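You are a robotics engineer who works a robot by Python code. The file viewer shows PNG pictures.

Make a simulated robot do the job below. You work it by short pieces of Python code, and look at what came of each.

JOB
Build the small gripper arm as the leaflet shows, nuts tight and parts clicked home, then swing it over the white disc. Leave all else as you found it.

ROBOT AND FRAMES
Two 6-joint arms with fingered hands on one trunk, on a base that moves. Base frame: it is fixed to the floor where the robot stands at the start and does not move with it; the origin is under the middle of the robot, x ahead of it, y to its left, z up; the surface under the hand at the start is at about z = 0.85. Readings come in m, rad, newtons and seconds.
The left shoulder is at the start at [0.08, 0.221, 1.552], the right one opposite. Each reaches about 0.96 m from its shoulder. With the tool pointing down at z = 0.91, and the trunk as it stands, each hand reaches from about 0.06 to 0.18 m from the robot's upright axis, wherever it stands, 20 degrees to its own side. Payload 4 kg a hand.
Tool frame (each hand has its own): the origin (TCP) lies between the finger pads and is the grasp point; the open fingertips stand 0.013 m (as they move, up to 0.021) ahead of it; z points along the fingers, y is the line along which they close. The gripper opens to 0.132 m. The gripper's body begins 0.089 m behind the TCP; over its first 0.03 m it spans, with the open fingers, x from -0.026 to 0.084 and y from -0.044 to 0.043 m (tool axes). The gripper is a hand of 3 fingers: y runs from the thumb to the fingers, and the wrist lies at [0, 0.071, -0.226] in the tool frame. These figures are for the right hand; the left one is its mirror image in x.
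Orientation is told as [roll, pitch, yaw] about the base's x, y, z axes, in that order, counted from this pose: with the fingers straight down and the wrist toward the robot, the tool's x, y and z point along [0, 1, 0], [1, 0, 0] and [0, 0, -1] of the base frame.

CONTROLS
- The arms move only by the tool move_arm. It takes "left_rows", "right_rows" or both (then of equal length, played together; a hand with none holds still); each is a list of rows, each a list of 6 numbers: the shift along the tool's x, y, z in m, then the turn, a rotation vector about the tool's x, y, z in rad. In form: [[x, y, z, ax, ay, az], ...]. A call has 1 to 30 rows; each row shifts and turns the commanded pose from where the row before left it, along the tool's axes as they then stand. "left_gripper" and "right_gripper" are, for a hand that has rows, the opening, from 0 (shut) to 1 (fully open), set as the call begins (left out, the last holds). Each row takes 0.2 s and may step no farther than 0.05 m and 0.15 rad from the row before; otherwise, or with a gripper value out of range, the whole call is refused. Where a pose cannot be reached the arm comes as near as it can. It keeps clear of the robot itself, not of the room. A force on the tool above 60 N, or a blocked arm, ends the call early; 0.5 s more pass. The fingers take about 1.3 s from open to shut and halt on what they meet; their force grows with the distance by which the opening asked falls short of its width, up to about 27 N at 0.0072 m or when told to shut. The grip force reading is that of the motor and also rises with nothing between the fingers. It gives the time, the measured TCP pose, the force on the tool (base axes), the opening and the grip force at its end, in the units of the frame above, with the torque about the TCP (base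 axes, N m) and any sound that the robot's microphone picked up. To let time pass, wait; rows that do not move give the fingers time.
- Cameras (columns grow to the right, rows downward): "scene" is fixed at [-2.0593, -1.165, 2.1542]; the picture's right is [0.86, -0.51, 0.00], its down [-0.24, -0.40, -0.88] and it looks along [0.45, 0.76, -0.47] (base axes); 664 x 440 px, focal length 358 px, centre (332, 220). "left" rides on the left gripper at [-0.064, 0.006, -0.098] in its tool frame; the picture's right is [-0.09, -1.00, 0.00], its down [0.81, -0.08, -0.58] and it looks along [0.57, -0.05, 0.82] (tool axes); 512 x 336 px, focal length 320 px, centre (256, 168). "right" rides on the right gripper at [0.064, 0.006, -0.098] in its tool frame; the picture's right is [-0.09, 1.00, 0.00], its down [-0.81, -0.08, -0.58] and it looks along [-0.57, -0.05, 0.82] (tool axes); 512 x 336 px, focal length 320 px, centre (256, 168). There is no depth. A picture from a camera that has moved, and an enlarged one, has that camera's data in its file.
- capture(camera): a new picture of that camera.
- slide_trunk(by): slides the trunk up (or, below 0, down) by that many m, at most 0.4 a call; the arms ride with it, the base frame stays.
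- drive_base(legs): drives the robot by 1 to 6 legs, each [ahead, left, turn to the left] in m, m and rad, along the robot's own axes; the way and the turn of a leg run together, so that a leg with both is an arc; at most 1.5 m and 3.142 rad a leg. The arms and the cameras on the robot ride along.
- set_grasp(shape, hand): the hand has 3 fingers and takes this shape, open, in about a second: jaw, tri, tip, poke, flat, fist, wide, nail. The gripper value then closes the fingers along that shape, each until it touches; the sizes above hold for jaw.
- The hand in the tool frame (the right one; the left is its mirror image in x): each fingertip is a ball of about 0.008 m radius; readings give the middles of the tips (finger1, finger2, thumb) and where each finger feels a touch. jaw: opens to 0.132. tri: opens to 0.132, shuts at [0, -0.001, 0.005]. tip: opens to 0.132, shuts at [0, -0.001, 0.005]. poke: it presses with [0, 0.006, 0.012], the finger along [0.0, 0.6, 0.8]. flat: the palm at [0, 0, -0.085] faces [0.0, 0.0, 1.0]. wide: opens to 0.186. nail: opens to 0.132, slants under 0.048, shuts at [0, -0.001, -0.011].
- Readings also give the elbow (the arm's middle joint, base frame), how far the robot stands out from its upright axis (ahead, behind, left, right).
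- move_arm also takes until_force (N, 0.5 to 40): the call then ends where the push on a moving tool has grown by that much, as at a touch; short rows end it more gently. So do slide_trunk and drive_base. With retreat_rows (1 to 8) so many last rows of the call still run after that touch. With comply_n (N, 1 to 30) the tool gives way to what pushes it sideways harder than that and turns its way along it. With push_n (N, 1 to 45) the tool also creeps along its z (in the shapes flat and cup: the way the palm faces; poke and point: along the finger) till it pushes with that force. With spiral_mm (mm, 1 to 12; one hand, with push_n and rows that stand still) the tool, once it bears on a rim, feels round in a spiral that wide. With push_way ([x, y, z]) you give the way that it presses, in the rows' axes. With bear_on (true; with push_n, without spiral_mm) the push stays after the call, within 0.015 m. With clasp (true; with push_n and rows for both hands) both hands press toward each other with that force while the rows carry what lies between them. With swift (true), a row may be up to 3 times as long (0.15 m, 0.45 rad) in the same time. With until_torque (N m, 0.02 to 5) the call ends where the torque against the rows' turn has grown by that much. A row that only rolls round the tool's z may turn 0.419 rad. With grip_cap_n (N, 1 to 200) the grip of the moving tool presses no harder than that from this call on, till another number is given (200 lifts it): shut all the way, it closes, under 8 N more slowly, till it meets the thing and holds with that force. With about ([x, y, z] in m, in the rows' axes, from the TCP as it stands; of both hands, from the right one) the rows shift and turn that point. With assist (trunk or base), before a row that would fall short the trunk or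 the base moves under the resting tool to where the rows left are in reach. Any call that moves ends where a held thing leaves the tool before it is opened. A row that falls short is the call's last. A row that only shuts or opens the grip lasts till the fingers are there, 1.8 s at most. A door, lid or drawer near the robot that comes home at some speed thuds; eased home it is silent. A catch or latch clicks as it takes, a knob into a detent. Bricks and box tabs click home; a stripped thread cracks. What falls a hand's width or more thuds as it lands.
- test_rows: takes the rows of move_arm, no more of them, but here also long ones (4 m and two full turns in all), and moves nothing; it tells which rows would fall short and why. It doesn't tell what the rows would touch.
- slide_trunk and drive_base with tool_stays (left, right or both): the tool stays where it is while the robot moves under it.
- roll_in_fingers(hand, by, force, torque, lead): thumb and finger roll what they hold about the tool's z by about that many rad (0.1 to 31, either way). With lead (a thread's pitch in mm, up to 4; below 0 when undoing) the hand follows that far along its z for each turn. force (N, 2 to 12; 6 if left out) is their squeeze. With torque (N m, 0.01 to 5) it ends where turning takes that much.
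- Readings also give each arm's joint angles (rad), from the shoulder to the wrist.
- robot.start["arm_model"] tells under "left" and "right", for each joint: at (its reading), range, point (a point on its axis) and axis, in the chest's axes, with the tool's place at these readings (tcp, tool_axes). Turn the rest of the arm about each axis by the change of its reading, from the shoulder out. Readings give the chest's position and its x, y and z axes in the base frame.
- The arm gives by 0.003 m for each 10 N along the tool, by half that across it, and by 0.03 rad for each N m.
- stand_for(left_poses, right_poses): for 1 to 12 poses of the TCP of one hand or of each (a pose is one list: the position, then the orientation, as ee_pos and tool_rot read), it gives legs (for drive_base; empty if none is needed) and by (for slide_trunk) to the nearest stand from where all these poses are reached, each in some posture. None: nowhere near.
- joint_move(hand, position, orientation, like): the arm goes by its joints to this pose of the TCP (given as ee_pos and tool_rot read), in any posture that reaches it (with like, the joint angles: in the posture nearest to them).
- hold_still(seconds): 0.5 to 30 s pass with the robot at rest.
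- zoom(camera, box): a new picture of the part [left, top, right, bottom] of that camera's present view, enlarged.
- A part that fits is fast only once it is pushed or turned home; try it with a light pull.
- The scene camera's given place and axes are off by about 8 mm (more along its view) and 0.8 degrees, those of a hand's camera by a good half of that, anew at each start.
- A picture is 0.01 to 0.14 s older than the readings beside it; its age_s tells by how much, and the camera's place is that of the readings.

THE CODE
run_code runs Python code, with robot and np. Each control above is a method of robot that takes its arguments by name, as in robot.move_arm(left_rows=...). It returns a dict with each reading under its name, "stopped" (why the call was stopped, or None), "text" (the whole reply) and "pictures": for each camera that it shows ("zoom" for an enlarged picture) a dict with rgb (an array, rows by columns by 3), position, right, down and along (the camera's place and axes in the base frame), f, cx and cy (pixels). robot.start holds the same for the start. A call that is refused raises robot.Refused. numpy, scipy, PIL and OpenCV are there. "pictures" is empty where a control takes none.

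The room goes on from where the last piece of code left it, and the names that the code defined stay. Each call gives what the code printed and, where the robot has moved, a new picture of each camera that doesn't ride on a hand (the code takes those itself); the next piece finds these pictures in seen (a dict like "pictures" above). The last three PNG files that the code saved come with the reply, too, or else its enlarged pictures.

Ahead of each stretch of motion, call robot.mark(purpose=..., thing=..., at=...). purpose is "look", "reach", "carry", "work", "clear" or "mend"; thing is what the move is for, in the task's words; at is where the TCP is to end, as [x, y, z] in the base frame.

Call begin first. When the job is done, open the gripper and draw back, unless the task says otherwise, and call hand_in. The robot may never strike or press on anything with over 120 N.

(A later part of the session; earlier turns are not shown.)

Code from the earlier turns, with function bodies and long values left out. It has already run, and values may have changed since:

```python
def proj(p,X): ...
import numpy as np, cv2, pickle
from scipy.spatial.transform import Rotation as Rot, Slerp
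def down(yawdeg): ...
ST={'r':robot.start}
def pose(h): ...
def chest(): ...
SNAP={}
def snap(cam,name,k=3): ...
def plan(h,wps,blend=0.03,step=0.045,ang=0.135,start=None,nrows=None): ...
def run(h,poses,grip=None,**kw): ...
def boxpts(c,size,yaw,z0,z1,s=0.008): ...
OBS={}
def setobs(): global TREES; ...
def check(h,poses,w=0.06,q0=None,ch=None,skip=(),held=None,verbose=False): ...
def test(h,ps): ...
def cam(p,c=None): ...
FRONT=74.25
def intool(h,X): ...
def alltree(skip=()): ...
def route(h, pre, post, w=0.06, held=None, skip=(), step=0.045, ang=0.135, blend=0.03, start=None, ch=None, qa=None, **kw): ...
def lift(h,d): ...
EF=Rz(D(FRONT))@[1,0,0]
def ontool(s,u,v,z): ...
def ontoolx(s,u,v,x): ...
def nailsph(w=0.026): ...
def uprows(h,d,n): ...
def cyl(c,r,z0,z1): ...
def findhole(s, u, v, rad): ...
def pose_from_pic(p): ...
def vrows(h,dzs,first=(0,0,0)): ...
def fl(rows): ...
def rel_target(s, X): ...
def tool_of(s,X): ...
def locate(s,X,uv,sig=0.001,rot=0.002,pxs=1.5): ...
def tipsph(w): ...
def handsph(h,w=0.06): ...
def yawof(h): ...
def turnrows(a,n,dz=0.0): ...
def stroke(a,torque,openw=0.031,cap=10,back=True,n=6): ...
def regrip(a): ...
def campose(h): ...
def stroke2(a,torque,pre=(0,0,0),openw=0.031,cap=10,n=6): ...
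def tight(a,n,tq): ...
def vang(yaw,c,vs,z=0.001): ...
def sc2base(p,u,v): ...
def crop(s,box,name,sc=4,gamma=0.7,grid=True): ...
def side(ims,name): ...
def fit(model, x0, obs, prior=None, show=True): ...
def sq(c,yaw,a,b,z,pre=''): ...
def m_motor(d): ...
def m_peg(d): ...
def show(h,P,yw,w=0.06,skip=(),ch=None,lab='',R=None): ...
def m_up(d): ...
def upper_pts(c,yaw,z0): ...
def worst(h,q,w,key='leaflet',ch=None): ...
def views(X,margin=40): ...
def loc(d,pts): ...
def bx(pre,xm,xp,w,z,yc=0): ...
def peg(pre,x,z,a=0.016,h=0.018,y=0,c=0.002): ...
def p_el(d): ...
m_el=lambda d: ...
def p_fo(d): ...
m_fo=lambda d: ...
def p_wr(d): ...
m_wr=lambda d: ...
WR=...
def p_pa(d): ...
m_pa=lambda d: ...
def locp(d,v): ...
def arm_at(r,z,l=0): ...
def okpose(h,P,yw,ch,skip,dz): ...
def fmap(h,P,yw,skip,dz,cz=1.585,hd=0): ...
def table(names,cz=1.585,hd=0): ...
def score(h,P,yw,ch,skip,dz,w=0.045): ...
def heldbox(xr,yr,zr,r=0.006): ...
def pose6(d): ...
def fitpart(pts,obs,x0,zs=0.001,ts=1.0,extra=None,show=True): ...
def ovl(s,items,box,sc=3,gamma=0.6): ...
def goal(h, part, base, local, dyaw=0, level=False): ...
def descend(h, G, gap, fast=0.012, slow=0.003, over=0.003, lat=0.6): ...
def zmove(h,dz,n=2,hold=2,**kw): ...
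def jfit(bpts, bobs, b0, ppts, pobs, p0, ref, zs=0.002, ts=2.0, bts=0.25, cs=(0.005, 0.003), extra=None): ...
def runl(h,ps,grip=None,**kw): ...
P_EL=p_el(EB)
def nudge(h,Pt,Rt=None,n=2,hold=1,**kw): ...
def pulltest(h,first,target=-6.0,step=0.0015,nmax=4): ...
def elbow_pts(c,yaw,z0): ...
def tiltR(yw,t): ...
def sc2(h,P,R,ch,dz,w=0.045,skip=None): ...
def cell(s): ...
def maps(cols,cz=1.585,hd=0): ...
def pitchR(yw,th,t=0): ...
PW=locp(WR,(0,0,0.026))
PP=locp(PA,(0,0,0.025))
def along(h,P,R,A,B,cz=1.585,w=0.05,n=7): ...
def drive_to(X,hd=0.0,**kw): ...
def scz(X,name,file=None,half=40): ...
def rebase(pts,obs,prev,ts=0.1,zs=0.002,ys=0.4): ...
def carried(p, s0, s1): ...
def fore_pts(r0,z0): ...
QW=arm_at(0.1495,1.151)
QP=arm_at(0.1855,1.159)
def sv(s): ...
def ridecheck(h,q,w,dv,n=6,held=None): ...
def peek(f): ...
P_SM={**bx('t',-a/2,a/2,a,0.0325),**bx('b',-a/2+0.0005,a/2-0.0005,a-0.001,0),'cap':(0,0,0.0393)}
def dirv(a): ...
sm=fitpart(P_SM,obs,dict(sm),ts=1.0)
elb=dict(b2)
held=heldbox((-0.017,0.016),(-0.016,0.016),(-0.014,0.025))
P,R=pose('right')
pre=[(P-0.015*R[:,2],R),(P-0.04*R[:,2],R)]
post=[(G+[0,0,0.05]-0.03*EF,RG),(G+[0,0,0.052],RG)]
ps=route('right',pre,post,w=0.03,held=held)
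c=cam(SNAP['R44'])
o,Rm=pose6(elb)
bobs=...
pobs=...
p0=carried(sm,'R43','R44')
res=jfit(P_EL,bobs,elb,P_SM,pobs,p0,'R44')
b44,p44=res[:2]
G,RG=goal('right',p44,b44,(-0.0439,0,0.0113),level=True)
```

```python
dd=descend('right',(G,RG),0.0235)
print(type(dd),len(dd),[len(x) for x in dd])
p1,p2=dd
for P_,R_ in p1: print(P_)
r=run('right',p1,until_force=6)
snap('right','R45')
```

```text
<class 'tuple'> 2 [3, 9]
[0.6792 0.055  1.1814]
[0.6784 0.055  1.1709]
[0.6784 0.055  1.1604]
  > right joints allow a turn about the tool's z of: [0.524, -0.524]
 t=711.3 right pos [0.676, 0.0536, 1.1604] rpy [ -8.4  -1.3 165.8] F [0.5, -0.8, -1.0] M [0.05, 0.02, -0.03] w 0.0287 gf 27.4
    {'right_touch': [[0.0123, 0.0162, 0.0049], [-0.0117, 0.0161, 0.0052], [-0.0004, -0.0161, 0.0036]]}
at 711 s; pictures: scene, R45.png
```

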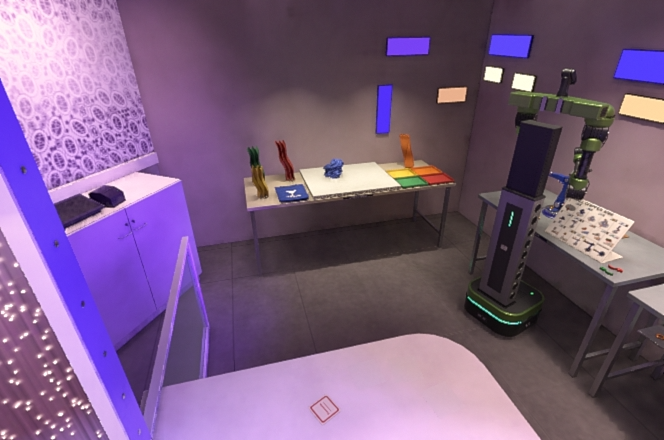

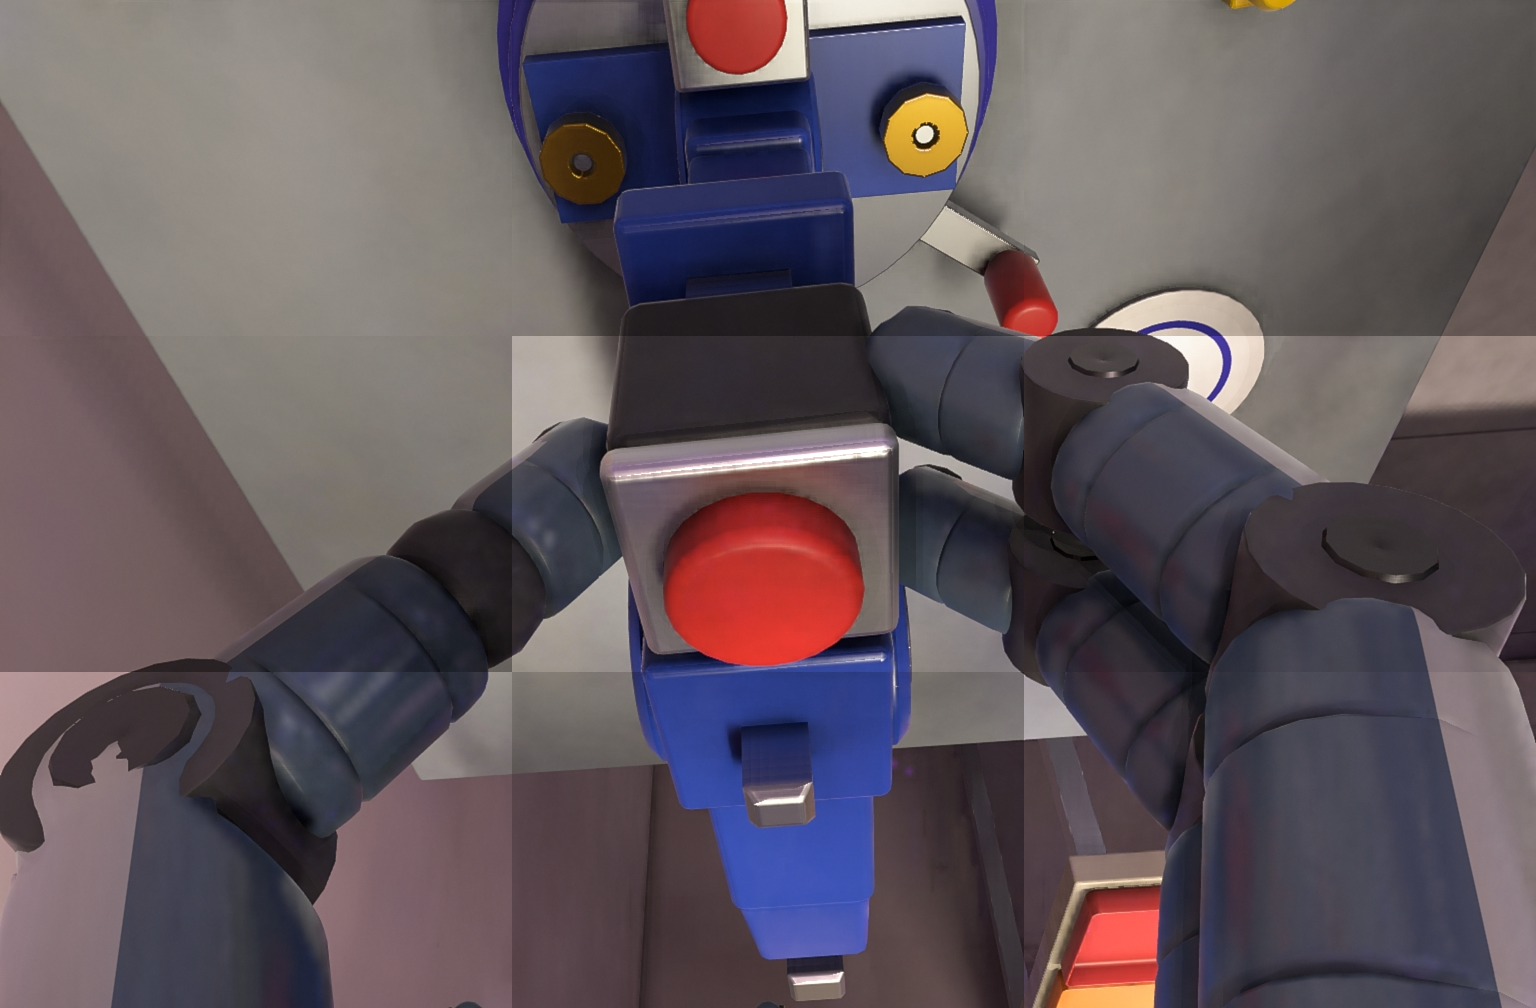

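```python
c=cam(SNAP['R45']); o,Rm=pose6(b44)
for k in ['pmm','pmp','rbmm','rbmp','tmm','tmp','tpp','tpm','lbmm','lbmp','lsmm','lsmp','ltpp','ltpm']:
    print(k,np.round(proj(c,o+Rm@np.array(P_EL[k])),1))
crop('R45',(600,150,880,330),'a.png',sc=4,gamma=0.5)
crop('R45',(620,620,920,850),'b.png',sc=4,gamma=0.6)
```

```text
pmm [610.5 228. ]
pmp [854.8 204.2]
rbmm [686.3 275.2]
rbmp [791.3 265.2]
tmm [642.2 671.1]
tmp [895.1 650.8]
tpp [894.  794.4]
tpm [683.7 810.1]
lbmm [747.7 724.4]
lbmp [806.1 719.8]
lsmm [749.2 796.3]
lsmp [811.3 791.7]
ltpp [804.4 827.4]
ltpm [764.8 830.3]
at 711 s; pictures: a.png, b.png
```

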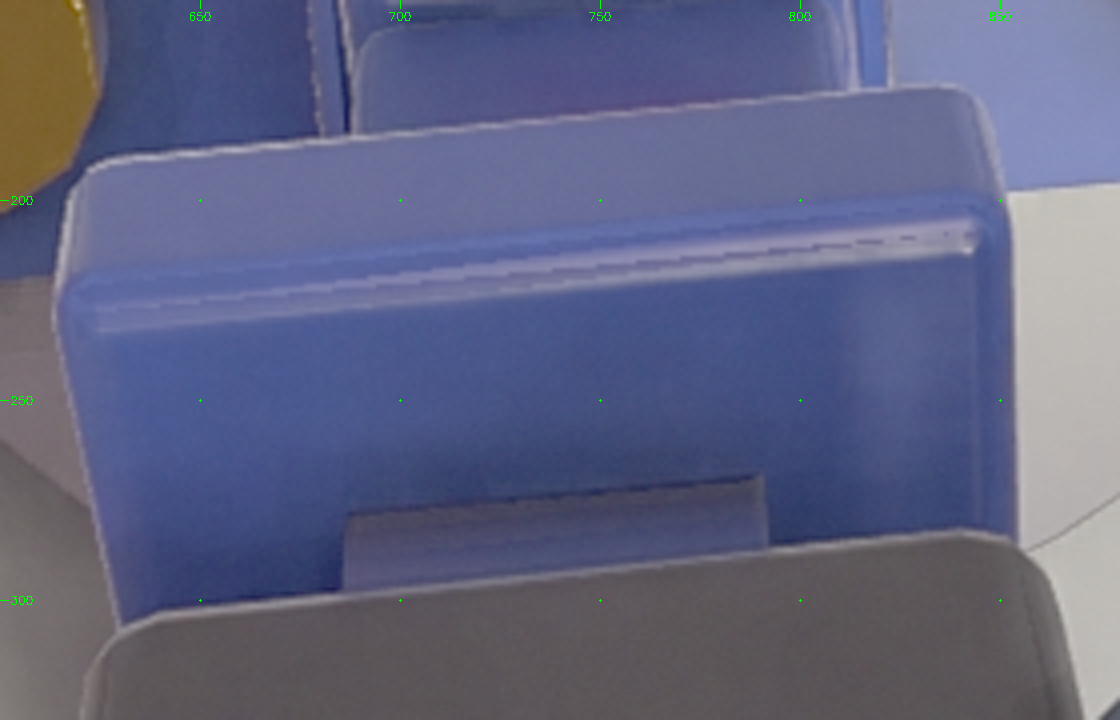

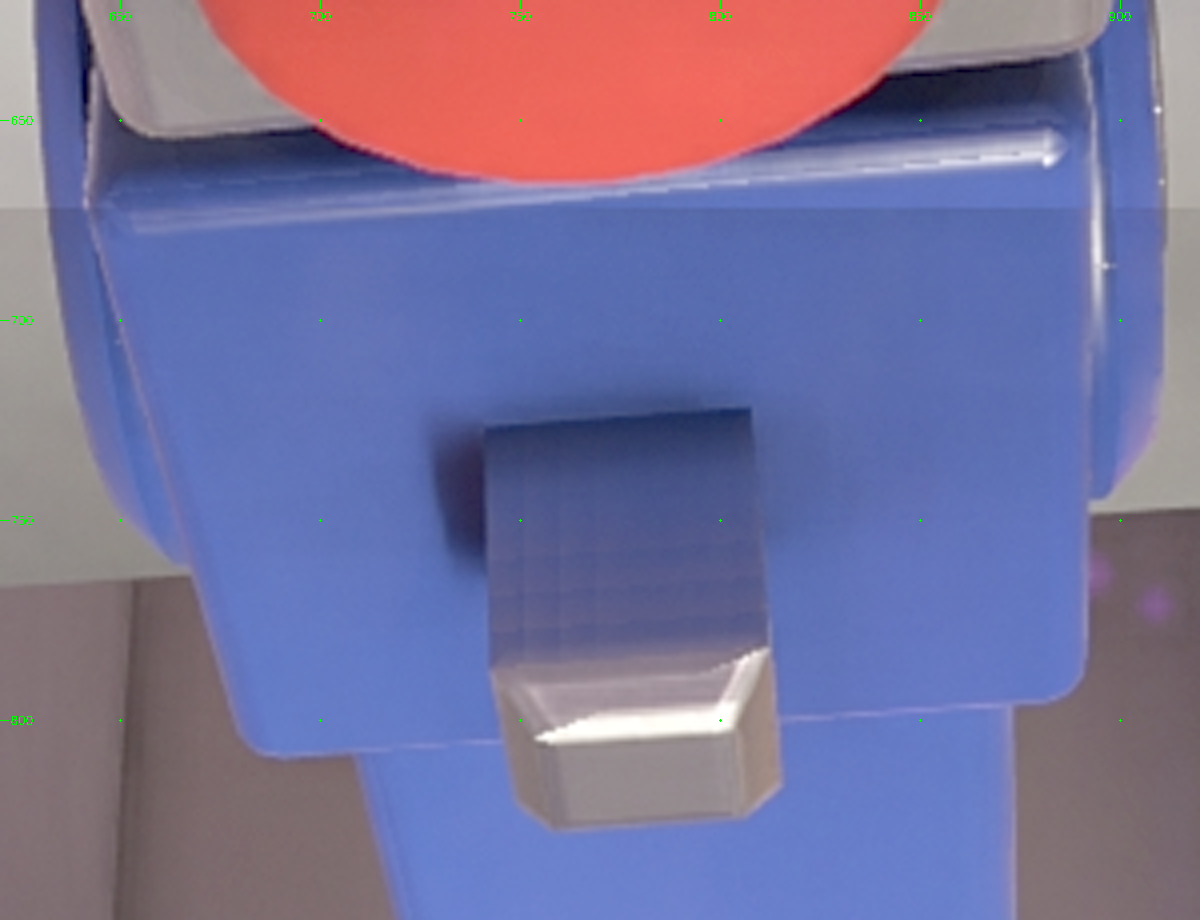

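```python
bobs2=[('R45',k,u,v) for k,u,v in [('pmm',612,230),('pmp',854,207),('rbmm',686.7,278.5),('rbmp',790.7,268.7),('tmm',641,673),('tmp',894,653),('tpp',892,794),('tpm',681,810)]]
pobs2=[('R45',k,u,v) for _,k,u,v in pobs]
p0=carried(p44,'R44','R45')
res=jfit(P_EL,bobs+bobs2,b44,P_SM,pobs2,p0,'R45')
b45,p45=res[:2]
G,RG=goal('right',p45,b45,(-0.0439,0,0.0113),level=True)
print(G,G-pose('right')[0],Rot.from_matrix(RG@pose('right')[1].T).as_rotvec(degrees=True))
```

```text
base {'x': 0.6907, 'y': 0.0983, 'z': 1.1041, 'yaw': 75.1226, 'ta': -0.1192, 'tb': 0.0103} [0.6 0.9 0.8 1.  0.8 0.7 1.4 1.8 1.9 2.2 1.1 1.  0.9 0.7 1.  0.7 1.2 1.1]
part {'x': 0.6776, 'y': 0.0545, 'z': 1.1367, 'yaw': 75.6354, 'ta': 0.0912, 'tb': -0.2491} [1.  1.1 1.7 1.6 1.  0.7 1.6]
part in base frame [-0.0457  0.0013  0.0325] +- [0.0002 0.0003 0.0003] cam corr [[-0.3  0.7 -1.8  0.2  0.7 -0.3]] {}
[0.6778 0.055  1.1392] [ 0.0018  0.0014 -0.0212] [-0.0901  0.2495 -0.5128]
at 711 s; pictures: none, as the robot has not moved
```

```python
P,R=pose('right')
r=nudge('right',np.r_[G[:2],P[2]-0.0015],RG,n=1,hold=1)
P,R=pose('right'); e=G-P; print('left over',e)
if np.hypot(e[0],e[1])<0.0012:
    robot.mark(purpose='work',thing='small motor',at=[float(v) for v in G])
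    n=8
    ps=[(np.r_[P[:2]+e[:2]*min(1,(i+1)/2),P[2]+(G[2]-0.004-P[2])*(i+1)/n],R) for i in range(n)]
    r=run('right',ps,until_force=9)
    print(r['text'][:300])
```

```text
> right joints allow a turn about the tool's z of: [0.524, -0.524]
 t=712.0 right pos [0.6789, 0.0541, 1.1586] rpy [ -8.4  -1.4 165.2] F [-1.1, -0.3, -1.1] M [0.01, -0.02, -0.01] w 0.0287 gf 27.3
    {'right_touch': [[0.0116, 0.0162, 0.0045], [-0.0124, 0.0162, 0.0049], [-0.0005, -0.0165, 0.0025]]}
left over [-0.0011  0.0009 -0.0194]
at 712 s; pictures: scene
```

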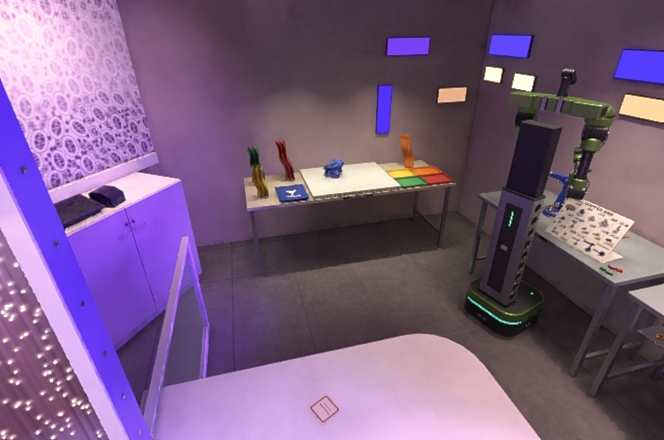

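```python
robot.mark(purpose='work',thing='small motor',at=[float(v) for v in G])
n=8; e2=np.array([-0.0002,0.0008])
ps=[(np.r_[P[:2]+e2*min(1,(i+1)/1),P[2]+(G[2]-0.004-P[2])*(i+1)/n],R) for i in range(n)]
r=run('right',ps,until_force=9)
print(r['text'][:300])
```

```text
> right joints allow a turn about the tool's z of: [0.698, -0.524]
  > heard: snap
 t=714.0 right pos [0.6796, 0.0552, 1.1387] rpy [ -8.5  -1.3 165.3] F [-2.7, 1.9, 7.8] M [0.0, 0.06, 0.01] w 0.0288 gf 27.0
    {'right_touch': [[0.0123, 0.0154, 0.0045], [-0.0114, 0.0156, 0.0047], [-0.0002, -0.0169, 0.0032]]}
clock: 714.0
left_ee_pos: [0.8909, 0.4491, 1.0818]
left_tool_rot: [0.001, -0.001, 2.628]
left_ft_force: [-0.3, 0.0, 0.4]
left_moment: [0.02, 0.02, 0.01]
left_width: 0.132
left_finger_force: 0.1
left_shape: jaw
left_fingertips: [[-0.0115, 0.0741, 0.0052], [0.0117, 0.0746, 0.0052], [0.0005, -0.0745, 0
at 714 s; pictures: scene
```

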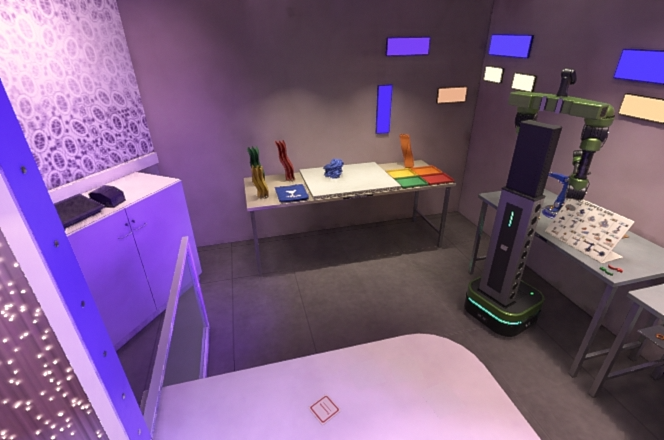

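```python
r=zmove('right',0.0040,n=1,hold=3)
```

```text
> right joints allow a turn about the tool's z of: [0.698, -0.524]
 t=714.9 right pos [0.6789, 0.0544, 1.1388] rpy [ -8.4  -1.4 165.3] F [-2.5, 1.8, -0.7] M [-0.02, -0.01, 0.03] w 0.0283 gf 26.5
    {'right_mean force': [-2.81, 1.95, 0.9], 'right_touch': [[0.0117, 0.0165, 0.0046], [-0.0117, 0.0159, 0.0048], [-0.0004, -0.0151, 0.0034]]}
at 715 s; pictures: scene
```

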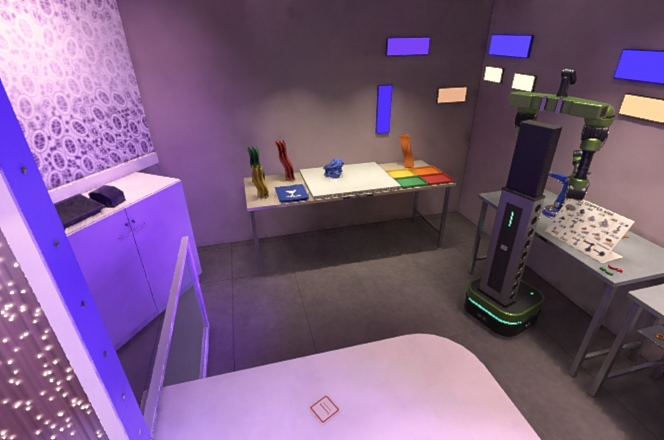

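```python
r=zmove('right',0.0018,n=1,hold=3)
```

```text
> right joints allow a turn about the tool's z of: [0.698, -0.524]
 t=715.8 right pos [0.6791, 0.0542, 1.1391] rpy [ -8.4  -1.4 165.3] F [-2.4, 3.2, -3.0] M [-0.02, -0.02, 0.0] w 0.0282 gf 27.0
    {'right_mean force': [-2.85, 3.32, -3.1], 'right_touch': [[0.012, 0.0152, 0.005], [-0.012, 0.0158, 0.0049], [-0.0004, -0.0155, 0.0028]]}
at 716 s; pictures: scene
```

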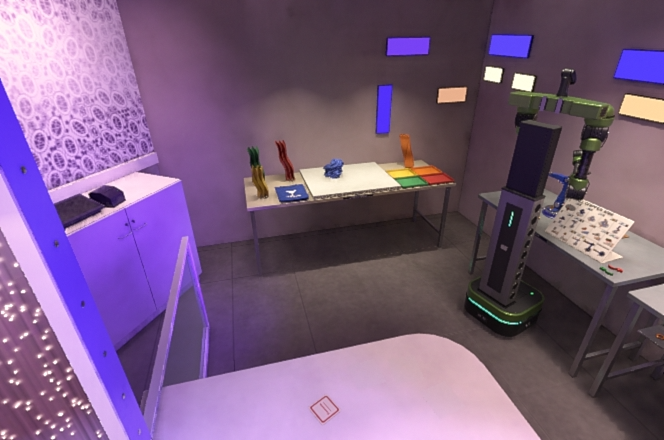

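```python
OBS['smotor2']=boxpts(arm_at(-0.0575,0)[:2],(0.032,0.032),FRONT,1.114,1.153); setobs()
ch=chest()
for h in ('right','left'):
    for ya,yb in ((-84.2,164.6),(95.8,-15.4)):
        print('---',h,ya,yb)
        show(h,PW+[0,0,0.05],ya,w=0.05,lab='PWh'); show(h,PW,ya,w=0.05,lab='PW',skip=('wrist',))
        show(h,QW+[0,0,0.05],yb,w=0.03,lab='QWh'); show(h,QW,yb,w=0.03,lab='QW')
print('palm')
for h in ('right','left'):
    for ya,yb in ((55.8,164.6),(-124.2,-15.4)):
        print('---',h,ya,yb)
        show(h,PP+[0,0,0.05],ya,w=0.07,lab='PPh'); show(h,PP,ya,w=0.07,lab='PP',skip=('palm',))
        show(h,QP+[0,0,0.05],yb,w=0.05,lab='QPh'); show(h,QP,yb,w=0.05,lab='QP')
```

```text
--- right -84.2 164.6
PWh right -84.2 [ 0.886 -0.027  0.926] m0.52 c0.018 wrist [ 0.01  0.41  0.    0.97  0.7  -1.49  1.38]
PW right -84.2 [ 0.886 -0.027  0.876] m0.63 c0.032 wall [ 0.01  0.5   0.    0.66  0.72 -1.32  1.23]
QWh right 164.6 [0.734 0.257 1.201] m0.16 c0.043 fore [-0.9   0.39  0.    1.84 -0.67 -1.85 -2.27]
QW right 164.6 [0.734 0.257 1.151] m0.26 c0.002 fore [-0.9   0.33  0.    1.77 -0.65 -1.75 -2.18]
--- right 95.8 -15.4
PWh right 95.8 [ 0.886 -0.027  0.926] m0.48 c0.008 smotor2 [-0.26  0.43  0.    0.94 -0.68 -1.53 -1.31]
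PW right 95.8 [ 0.886 -0.027  0.876] m0.57 c0.004 smotor2 [-0.26  0.53  0.    0.61 -0.7  -1.35 -1.16]
QWh right -15.4 [0.734 0.257 1.201] out of reach
QW right -15.4 [0.734 0.257 1.151] out of reach
--- left -84.2 164.6
PWh left -84.2 [ 0.886 -0.027  0.926] out of reach
PW left -84.2 [ 0.886 -0.027  0.876] out of reach
QWh left 164.6 [0.734 0.257 1.201] out of reach
QW left 164.6 [0.734 0.257 1.151] out of reach
--- left 95.8 -15.4
PWh left 95.8 [ 0.886 -0.027  0.926] out of reach
PW left 95.8 [ 0.886 -0.027  0.876] out of reach
QWh left -15.4 [0.734 0.257 1.201] out of reach
QW left -15.4 [0.734 0.257 1.151] out of reach
palm
--- right 55.8 164.6
PPh right 55.8 [ 0.737 -0.096  0.925] m0.04 c0.007 leaflet [-0.14  0.07  0.    1.44 -0.53 -1.97 -0.91]
PP right 55.8 [ 0.737 -0.096  0.875] m0.17 c-0.001 leaflet [-0.14  0.1   0.    1.24 -0.51 -1.83 -0.83]
QPh right 164.6 [0.744 0.292 1.209] m0.17 c0.059 fore [-0.93  0.48  0.    1.72 -0.67 -1.84 -2.23]
QP right 164.6 [0.744 0.292 1.159] m0.27 c0.022 fore [-0.93  0.42  0.    1.65 -0.66 -1.74 -2.15]
--- right -124.2 -15.4
PPh right -124.2 [ 0.737 -0.096  0.925] m0.74 c-0.005 leaflet [ 0.19 -0.15  0.    1.67  0.66 -1.26  1.87]
PP right -124.2 [ 0.737 -0.096  0.875] m0.86 c-0.026 leaflet [ 0.19 -0.12  0.    1.49  0.7  -1.15  1.77]
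QPh right -15.4 [0.744 0.292 1.209] out of reach
QP right -15.4 [0.744 0.292 1.159] out of reach
--- left 55.8 164.6
PPh left 55.8 [ 0.737 -0.096  0.925] m0.63 c-0.014 smotor2 [-0.77  0.59  0.    0.66  0.74 -1.23  1.48]
PP left 55.8 [ 0.737 -0.096  0.875] out of reach
QPh left 164.6 [0.744 0.292 1.209] out of reach
QP left 164.6 [0.744 0.292 1.159] out of reach
--- left -124.2 -15.4
PPh left -124.2 [ 0.737 -0.096  0.925] out of reach
PP left -124.2 [ 0.737 -0.096  0.875] out of reach
QPh left -15.4 [0.744 0.292 1.209] out of reach
QP left -15.4 [0.744 0.292 1.159] out of reach
at 716 s; pictures: none, as the robot has not moved
```

```python
P,R=pose('right')
rel=[(P+[0,0,-0.0012]-0.001*EF,R),(P+[0,0,0.010]-0.005*EF,R),(P+[0,0,0.028]-0.012*EF,R)]
RW=down(WR['yaw']-270)
post=[(PW+[0,0,0.09],RW),(PW+[0,0,0.06],RW)]
st=rel[-1]
pre=[(st[0]+[0.004,-0.014,0.012],st[1])]
ps=route('right',pre,post,w=0.05,start=st)
allp=list(rel)+list(ps)
q=check('right',allp,w=0.05,verbose=True)
```

```text
0 [0.6788 0.0532 1.1379] [-0.53 -0.21  0.    2.36 -0.38 -1.56 -2.4 ] m0.20 c0.006 smotor2 e0.0000
1 [0.6777 0.0494 1.1491] [-0.52 -0.2   0.    2.39 -0.37 -1.6  -2.42] m0.18 c0.007 smotor2 e0.0000
2 [0.6758 0.0427 1.1671] [-0.5  -0.19  0.    2.44 -0.36 -1.65 -2.46] m0.13 c0.011 smotor2 e0.0000
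3 [0.6894 0.0264 1.1709] [-0.44 -0.16  0.    2.42 -0.36 -1.67 -2.48] m0.14 c0.007 smotor2 e0.0000
4 [0.7178 0.0114 1.156 ] [-0.4  -0.1   0.    2.32 -0.43 -1.68 -2.43] m0.24 c-0.005 smotor2 e0.0000
5 [ 0.7439 -0.0012  1.1397] [-0.36 -0.04  0.    2.21 -0.49 -1.68 -2.36] m0.32 c0.013 smotor2 e0.0000
6 [ 0.768  -0.0134  1.1242] [-0.33  0.01  0.    2.1  -0.55 -1.69 -2.28] m0.32 c0.037 smotor2 e0.0000
7 [ 0.7901 -0.0245  1.1091] [-0.3   0.06  0.    1.99 -0.59 -1.7  -2.18] m0.31 c0.053 leaflet e0.0000
8 [ 0.81   -0.0339  1.0946] [-0.27  0.11  0.    1.89 -0.62 -1.71 -2.08] m0.30 c0.052 leaflet e0.0000
9 [ 0.8276 -0.0413  1.0805] [-0.24  0.16  0.    1.79 -0.64 -1.72 -1.96] m0.28 c0.052 leaflet e0.0000
10 [ 0.843  -0.0466  1.067 ] [-0.22  0.2   0.    1.7  -0.64 -1.74 -1.84] m0.27 c0.053 leaflet e0.0000
11 [ 0.8562 -0.0498  1.0543] [-0.2   0.23  0.    1.61 -0.63 -1.76 -1.71] m0.25 c0.055 leaflet e0.0000
12 [ 0.8673 -0.0511  1.0424] [-0.18  0.26  0.    1.54 -0.61 -1.77 -1.58] m0.24 c0.058 leaflet e0.0000
13 [ 0.8768 -0.051   1.0313] [-0.17  0.29  0.    1.48 -0.58 -1.79 -1.44] m0.22 c0.061 smotor2 e0.0000
14 [ 0.8847 -0.0499  1.0212] [-0.15  0.31  0.    1.42 -0.54 -1.8  -1.31] m0.21 c0.061 smotor2 e0.0000
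15 [ 0.8912 -0.0481  1.0119] [-0.14  0.33  0.    1.37 -0.49 -1.82 -1.18] m0.19 c0.058 wall e0.0000
16 [ 0.8965 -0.0458  1.0034] [-0.14  0.34  0.    1.33 -0.44 -1.83 -1.04] m0.18 c0.056 wall e0.0000
17 [ 0.9006 -0.0434  0.9957] [-0.13  0.35  0.    1.29 -0.39 -1.84 -0.91] m0.17 c0.055 wall e0.0000
18 [ 0.9037 -0.0409  0.9887] [-0.12  0.36  0.    1.26 -0.33 -1.85 -0.77] m0.16 c0.056 wall e0.0000
19 [ 0.9057 -0.0385  0.9823] [-0.12  0.37  0.    1.23 -0.27 -1.86 -0.64] m0.15 c0.053 wall e0.0000
20 [ 0.9068 -0.0362  0.9766] [-0.11  0.37  0.    1.2  -0.2  -1.86 -0.51] m0.14 c0.049 wall e0.0000
21 [ 0.907  -0.0342  0.9714] [-0.11  0.38  0.    1.18 -0.14 -1.87 -0.38] m0.14 c0.046 wall e0.0000
22 [ 0.9063 -0.0324  0.9667] [-0.1   0.38  0.    1.17 -0.07 -1.87 -0.24] m0.14 c0.042 wrist e0.0000
23 [ 0.9048 -0.0308  0.9625] [-0.1   0.38  0.    1.15 -0.01 -1.87 -0.11] m0.14 c0.038 wrist e0.0000
24 [ 0.9026 -0.0293  0.9589] [-0.09  0.38  0.    1.14  0.06 -1.87  0.02] m0.14 c0.035 wrist e0.0000
25 [ 0.8999 -0.028   0.9558] [-0.09  0.38  0.    1.13  0.13 -1.86  0.15] m0.14 c0.032 wrist e0.0000
26 [ 0.8967 -0.0269  0.9533] [-0.09  0.38  0.    1.13  0.19 -1.86  0.28] m0.15 c0.031 wrist e0.0000
27 [ 0.8933 -0.0258  0.9514] [-0.08  0.38  0.    1.12  0.26 -1.85  0.4 ] m0.16 c0.029 wrist e0.0000
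28 [ 0.8897 -0.0248  0.9501] [-0.07  0.38  0.    1.12  0.32 -1.83  0.53] m0.17 c0.029 wrist e0.0000
29 [ 0.8863 -0.0239  0.9495] [-0.07  0.38  0.    1.12  0.38 -1.82  0.66] m0.19 c0.030 wrist e0.0000
30 [ 0.8833 -0.0231  0.9497] [-0.06  0.37  0.    1.12  0.44 -1.8   0.78] m0.21 c0.032 wrist e0.0000
31 [ 0.8808 -0.0226  0.9506] [-0.05  0.37  0.    1.12  0.49 -1.77  0.9 ] m0.24 c0.035 wrist e0.0000
32 [ 0.8792 -0.0223  0.9523] [-0.04  0.37  0.    1.12  0.54 -1.74  1.02] m0.26 c0.038 wrist e0.0000
33 [ 0.8788 -0.0224  0.9548] [-0.03  0.37  0.    1.13  0.59 -1.71  1.14] m0.30 c0.042 wrist e0.0000
34 [ 0.8797 -0.0232  0.958 ] [-0.02  0.37  0.    1.13  0.63 -1.68  1.25] m0.33 c0.044 wall e0.0000
35 [ 0.8823 -0.0249  0.9619] [-0.    0.37  0.    1.13  0.67 -1.63  1.36] m0.37 c0.041 wall e0.0000
36 [ 0.8855 -0.0268  0.9547] [ 0.01  0.38  0.    1.1   0.69 -1.57  1.43] m0.44 c0.033 wall e0.0000
37 [ 0.8858 -0.027   0.936 ] [ 0.01  0.4   0.    1.02  0.7  -1.52  1.4 ] m0.49 c0.026 wrist e0.0000
right: 38 rows, ikerr 0.0000, margin 0.13 @2, clear -0.005 smotor2 @4, dq 0.13
at 716 s; pictures: none, as the robot has not moved
```

```python
pre=[(np.array([0.680,0.028,1.181]),st[1]),(np.array([0.715,0.005,1.183]),st[1])]
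post=[(PW+[0,0,0.075],RW),(PW+[0,0,0.055],RW)]
ps=route('right',pre,post,w=0.05,start=st,ang=0.145)
allp=list(rel)+list(ps)
q=check('right',allp[:12],w=0.05,verbose=True)
q=check('right',allp,w=0.05)
q=check('right',allp[4:],w=0.05)
print([np.round(p[0],3).tolist() for p in allp[12::3]])
test('right',allp[:30])
```

```text
0 [0.6788 0.0532 1.1379] [-0.53 -0.21  0.    2.36 -0.38 -1.56 -2.4 ] m0.20 c0.006 smotor2 e0.0000
1 [0.6777 0.0494 1.1491] [-0.52 -0.2   0.    2.39 -0.37 -1.6  -2.42] m0.18 c0.007 smotor2 e0.0000
2 [0.6758 0.0427 1.1671] [-0.5  -0.19  0.    2.44 -0.36 -1.65 -2.46] m0.13 c0.011 smotor2 e0.0000
3 [0.6892 0.0246 1.1785] [-0.41 -0.16  0.    2.45 -0.31 -1.67 -2.53] m0.12 c0.014 smotor2 e0.0000
4 [0.7235 0.0021 1.173 ] [-0.31 -0.09  0.    2.36 -0.3  -1.67 -2.56] m0.20 c0.015 smotor2 e0.0000
5 [ 0.741  -0.0037  1.1543] [-0.31 -0.05  0.    2.27 -0.39 -1.68 -2.45] m0.30 c0.017 smotor2 e0.0000
6 [ 0.7579 -0.0074  1.1355] [-0.31 -0.01  0.    2.16 -0.46 -1.69 -2.34] m0.32 c0.029 smotor2 e0.0000
7 [ 0.7748 -0.0093  1.1167] [-0.31  0.03  0.    2.06 -0.52 -1.71 -2.21] m0.30 c0.041 smotor2 e0.0000
8 [ 0.7916 -0.0093  1.0981] [-0.31  0.08  0.    1.95 -0.57 -1.72 -2.08] m0.28 c0.052 leaflet e0.0000
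9 [ 0.8079 -0.0078  1.0798] [-0.31  0.12  0.    1.84 -0.6  -1.74 -1.93] m0.27 c0.050 leaflet e0.0000
10 [ 0.8234 -0.005   1.0623] [-0.3   0.16  0.    1.74 -0.61 -1.76 -1.78] m0.25 c0.050 leaflet e0.0000
11 [ 0.8377 -0.0015  1.0459] [-0.29  0.2   0.    1.64 -0.6  -1.78 -1.63] m0.23 c0.048 smotor2 e0.0000
right: 12 rows, ikerr 0.0000, margin 0.12 @3, clear 0.006 smotor2 @0, dq 0.15
right: 36 rows, ikerr 0.0000, margin 0.12 @3, clear 0.006 smotor2 @0, dq 0.15
right: 32 rows, ikerr 0.0000, margin 0.14 @16, clear 0.015 smotor2 @0, dq 0.22
[[0.851, 0.002, 1.031], [0.88, 0.012, 0.994], [0.897, 0.015, 0.97], [0.903, 0.013, 0.954], [0.903, 0.007, 0.945], [0.898, -0.001, 0.941], [0.891, -0.011, 0.942], [0.887, -0.022, 0.948]]
  test: every row is in reach
at 716 s; pictures: scene
```

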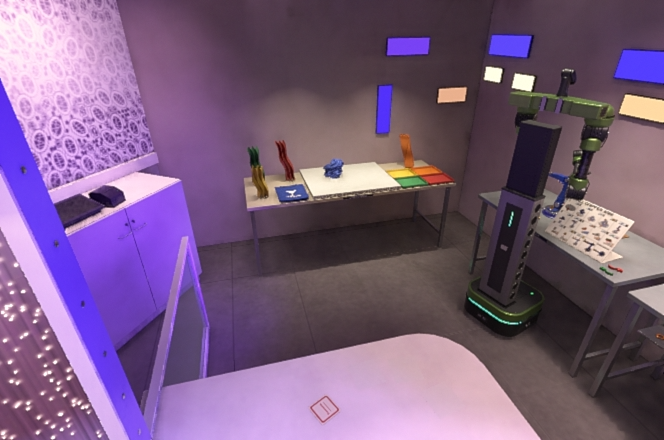

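```python
robot.mark(purpose='clear',thing='small motor',at=[float(v) for v in rel[-1][0]])
r=run('right',[rel[0]]*3,grip=0.048/0.132)
P,R=pose('right'); print(P)
if ST['r']['right_width']>0.044:
    robot.mark(purpose='reach',thing='wrist',at=[float(v) for v in PW])
    r=runl('right',allp[1:],grip=0.049/0.132)
    snap('right','R46')
    c=cam(SNAP['R46'])
    P_WR=p_wr(WR); wr=dict(x=WR['x'],y=WR['y'],z=0.85,yaw=WR['yaw'])
    o,Rm=pose6(wr)
    for k,v in P_WR.items(): 
        if not k.endswith('c'): print(k,np.round(proj(c,o+Rm@np.array(v)),0),end='; ')
```

```text
> right joints allow a turn about the tool's z of: [0.698, -0.524]
 t=717.0 right pos [0.6783, 0.0533, 1.1396] rpy [ -8.4  -1.4 165.2] F [-0.2, -0.8, -0.1] M [0.02, -0.01, 0.01] w 0.0482 gf 0.1
    {'right_mean force': [-0.15, 0.77, -0.11]}
[0.6783 0.0533 1.1396]
  > right joints allow a turn about the tool's z of: [2.094, -4.014]
 t=723.4 right pos [0.8934, -0.0074, 0.9395] rpy [  3.6  -6.4 -43.4] F [0.6, 0.0, 0.6] M [-0.03, -0.03, 0.0] w 0.048 gf 0.0
  > right joints allow a turn about the tool's z of: [1.396, -4.538]
 t=725.7 right pos [0.8849, -0.0263, 0.9338] rpy [ -0.5  -0.1 -84.3] F [-0.1, 0.6, 0.6] M [-0.01, 0.01, 0.01] w 0.048 gf 0.1
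tpp [854. 398.]; tpm [687. 412.]; tmm [657. 240.]; tmp [845. 222.]; bpp [843. 313.]; bpm [699. 326.]; bmm [675. 173.]; bmp [834. 157.]; ppp [849. 489.]; ppm [724. 499.]; pmm [701. 346.]; pmp [840. 334.]; qpp [847. 466.]; qpm [726. 476.]; qmm [703. 326.]; qmp [838. 314.]; fbpp [821. 460.]; fbpm [746. 466.]; fbmm [737. 400.]; fbmp [816. 393.]; fspp [825. 504.]; fspm [744. 511.]; fsmm [734. 442.]; fsmp [819. 435.]; ftpp [814. 503.]; ftpm [753. 508.]; ftmm [746. 456.]; ftmp [810. 451.]; lbpp [791. 345.]; lbpm [737. 350.]; lbmm [730. 300.]; lbmp [786. 295.]; lspp [792. 379.]; lspm [735. 384.]; lsmm [728. 331.]; lsmp [787. 326.]; ltpp [782. 376.]; ltpm [743. 379.]; ltmm [738. 344.]; ltmp [778. 340.];
at 726 s; pictures: scene, R46.png
```

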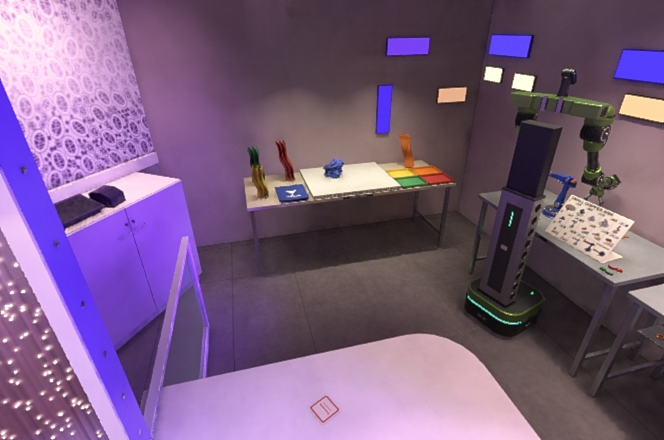

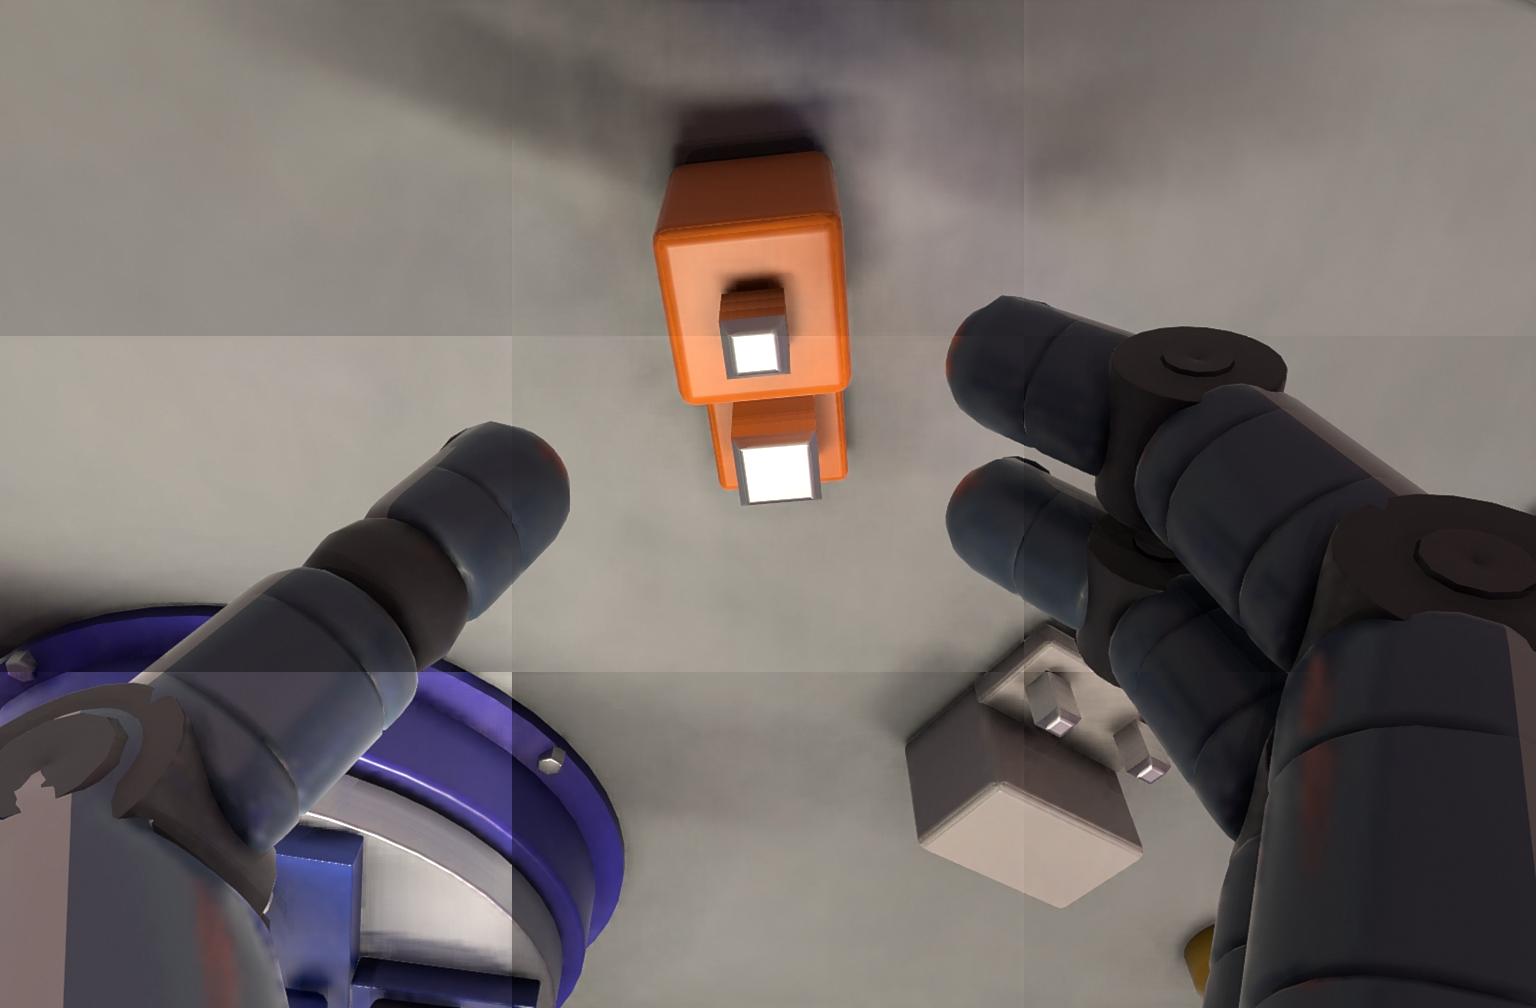

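```python
crop('R46',(630,130,880,520),'a.png',sc=3,gamma=0.8)
```

```text
at 726 s; pictures: a.png
```

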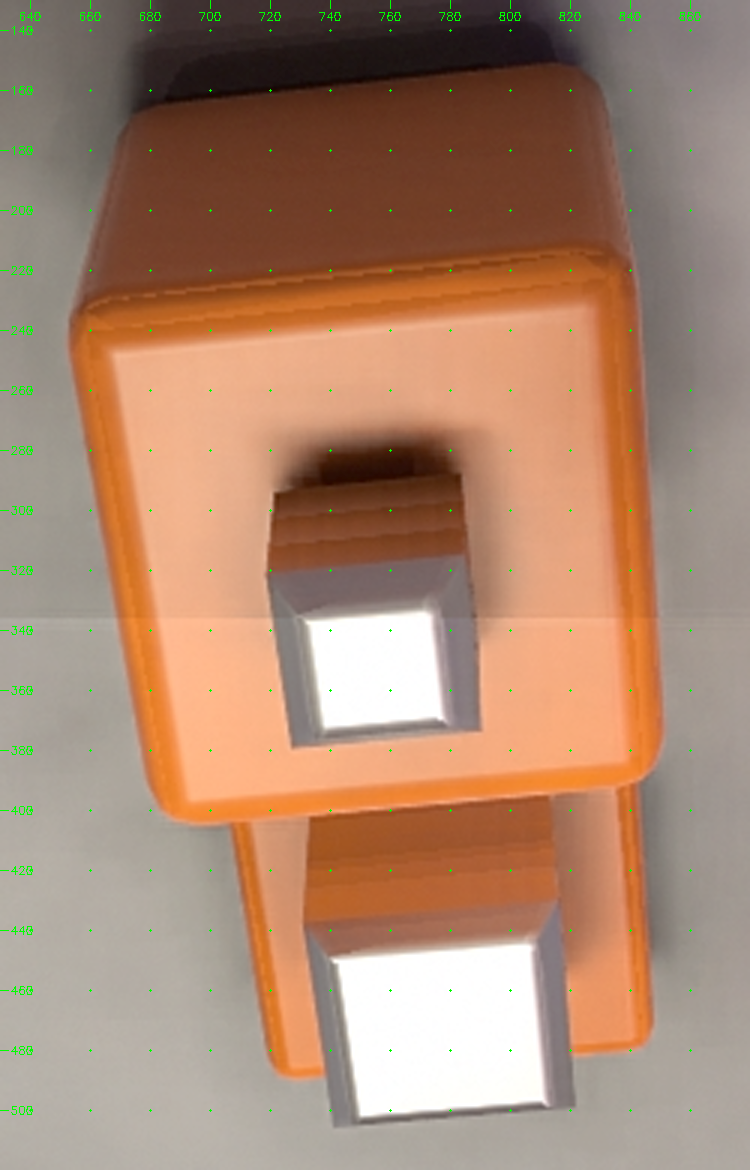

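```python
def pw(d):
    return {**bx('t',-d['bl']/2,d['bl']/2,d['bw'],d['bh']),**bx('b',-d['bl']/2,d['bl']/2,d['bw'],0),
            **bx('p',d['bl']/2,d['lf'],d['pw'],d['ph']),**bx('q',d['bl']/2,d['lf'],d['pw'],0),
            **peg('f',d['xf'],d['ph']),**peg('l',0,d['bh'],0.010,d['lh'],0,0.002)}
def fitfree(modelf,d0,sig,obs,show=True):
    # sig: prior sigmas for the free keys (pose keys x,y,z,yaw,ta,tb and sizes)
    ks=list(sig); cams={s:cam(SNAP[s]) for s in {o[0] for o in obs}}
    def mk(v): 
        d=dict(d0); d.update({k:d0.get(k,0)+v[i]*sig[k] for i,k in enumerate(ks)}); return d
    def rs(v):
        d=mk(v); o,Rm=pose6(d); pts=modelf(d)
        out=[]
        for s,k,u,w in obs: out+=list((np.array(proj(cams[s],o+Rm@np.array(pts[k],float)))-[u,w])/1.2)
        return np.r_[out,v]
    from scipy.optimize import least_squares
    r_=least_squares(rs,np.zeros(len(ks)),loss='soft_l1',f_scale=2.0)
    d=mk(r_.x); sd=np.sqrt(np.diag(np.linalg.pinv(r_.jac.T@r_.jac)))
    if show:
        print({k:'%.4f(%.4f)'%(d[k],sd[i]*sig[k]) for i,k in enumerate(ks)})
        print('  res',np.round(1.2*np.linalg.norm(r_.fun[:2*len(obs)].reshape(-1,2),axis=1),1))
    return d
obsW=[('R46',k,u,v) for k,u,v in [('tmm',652,236),('tmp',842,218),('tpp',852,391),('tpm',683,406),('bmm',672,166),('bmp',830,149),('ppp',848,480),('ppm',721,490),('fsmm',731,437),('fsmp',816,430),('fspp',821.5,499),('fspm',741,505.5),('lbmm',721.5,294),('lbmp',783,288),('lsmm',719,321),('lsmp',785,314.5),('lspp',790.5,373.5),('lspm',727,379)]]
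d0={**{k:WR[k] for k in ('x','y','yaw','bl','bw','bh','lf','pw','ph','xf')},'z':0.85,'lh':0.012,'ta':0,'tb':0}
wr=fitfree(pw,d0,dict(x=.005,y=.005,z=.001,yaw=2,bl=.001,bw=.001,bh=.0007,lf=.001,pw=.001,ph=.0007,xf=.0007,lh=.001),obsW)
P_WR=pw(wr)
```

```text
{'x': '0.8871(0.0004)', 'y': '-0.0263(0.0001)', 'z': '0.8496(0.0008)', 'yaw': '186.0014(0.1256)', 'bl': '0.0303(0.0003)', 'bw': '0.0291(0.0002)', 'bh': '0.0352(0.0005)', 'lf': '0.0514(0.0004)', 'pw': '0.0274(0.0004)', 'ph': '0.0090(0.0006)', 'xf': '0.0363(0.0004)', 'lh': '0.0124(0.0003)'}
  res [0.3 0.9 1.4 1.4 1.1 1.4 0.5 0.5 0.2 0.3 0.5 0.2 1.9 2.4 0.5 0.5 0.7 0.5]
at 726 s; pictures: none, as the robot has not moved
```

```python
RW=down(wr['yaw']-270)
G=np.array([wr['x'],wr['y'],0.878])
ps=plan('right',[(G+[0,0,0.03],RW),(G,RW)],step=0.014,blend=0.01)
r=run('right',ps,until_force=8)
print(G-pose('right')[0])
snap('right','R47')
c=cam(SNAP['R47']); o,Rm=pose6(wr)
for k in ['tmm','tmp','tpp','tpm','bmm','bmp','lbmm','lbmp','lsmm','lsmp','lspp','lspm','fspp','fspm']: print(k,np.round(proj(c,o+Rm@np.array(P_WR[k])),0),end='; ')
```

```text
> right joints allow a turn about the tool's z of: [1.396, -0.349]
 t=728.5 right pos [0.8873, -0.027, 0.8749] rpy [  0.1   0.  -83.8] F [0.5, -0.6, 0.8] M [0.04, 0.01, -0.02] w 0.048 gf 0.1
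[-0.0002  0.0007  0.0031]
tmm [579. 439.]; tmp [851. 418.]; tpp [861. 630.]; tpm [629. 645.]; bmm [622. 305.]; bmp [833. 287.]; lbmm [681. 509.]; lbmp [769. 503.]; lsmm [673. 568.]; lsmp [769. 561.]; lspp [778. 633.]; lspm [687. 639.]; fspp [819. 729.]; fspm [713. 735.];
at 728 s; pictures: scene, R47.png
```

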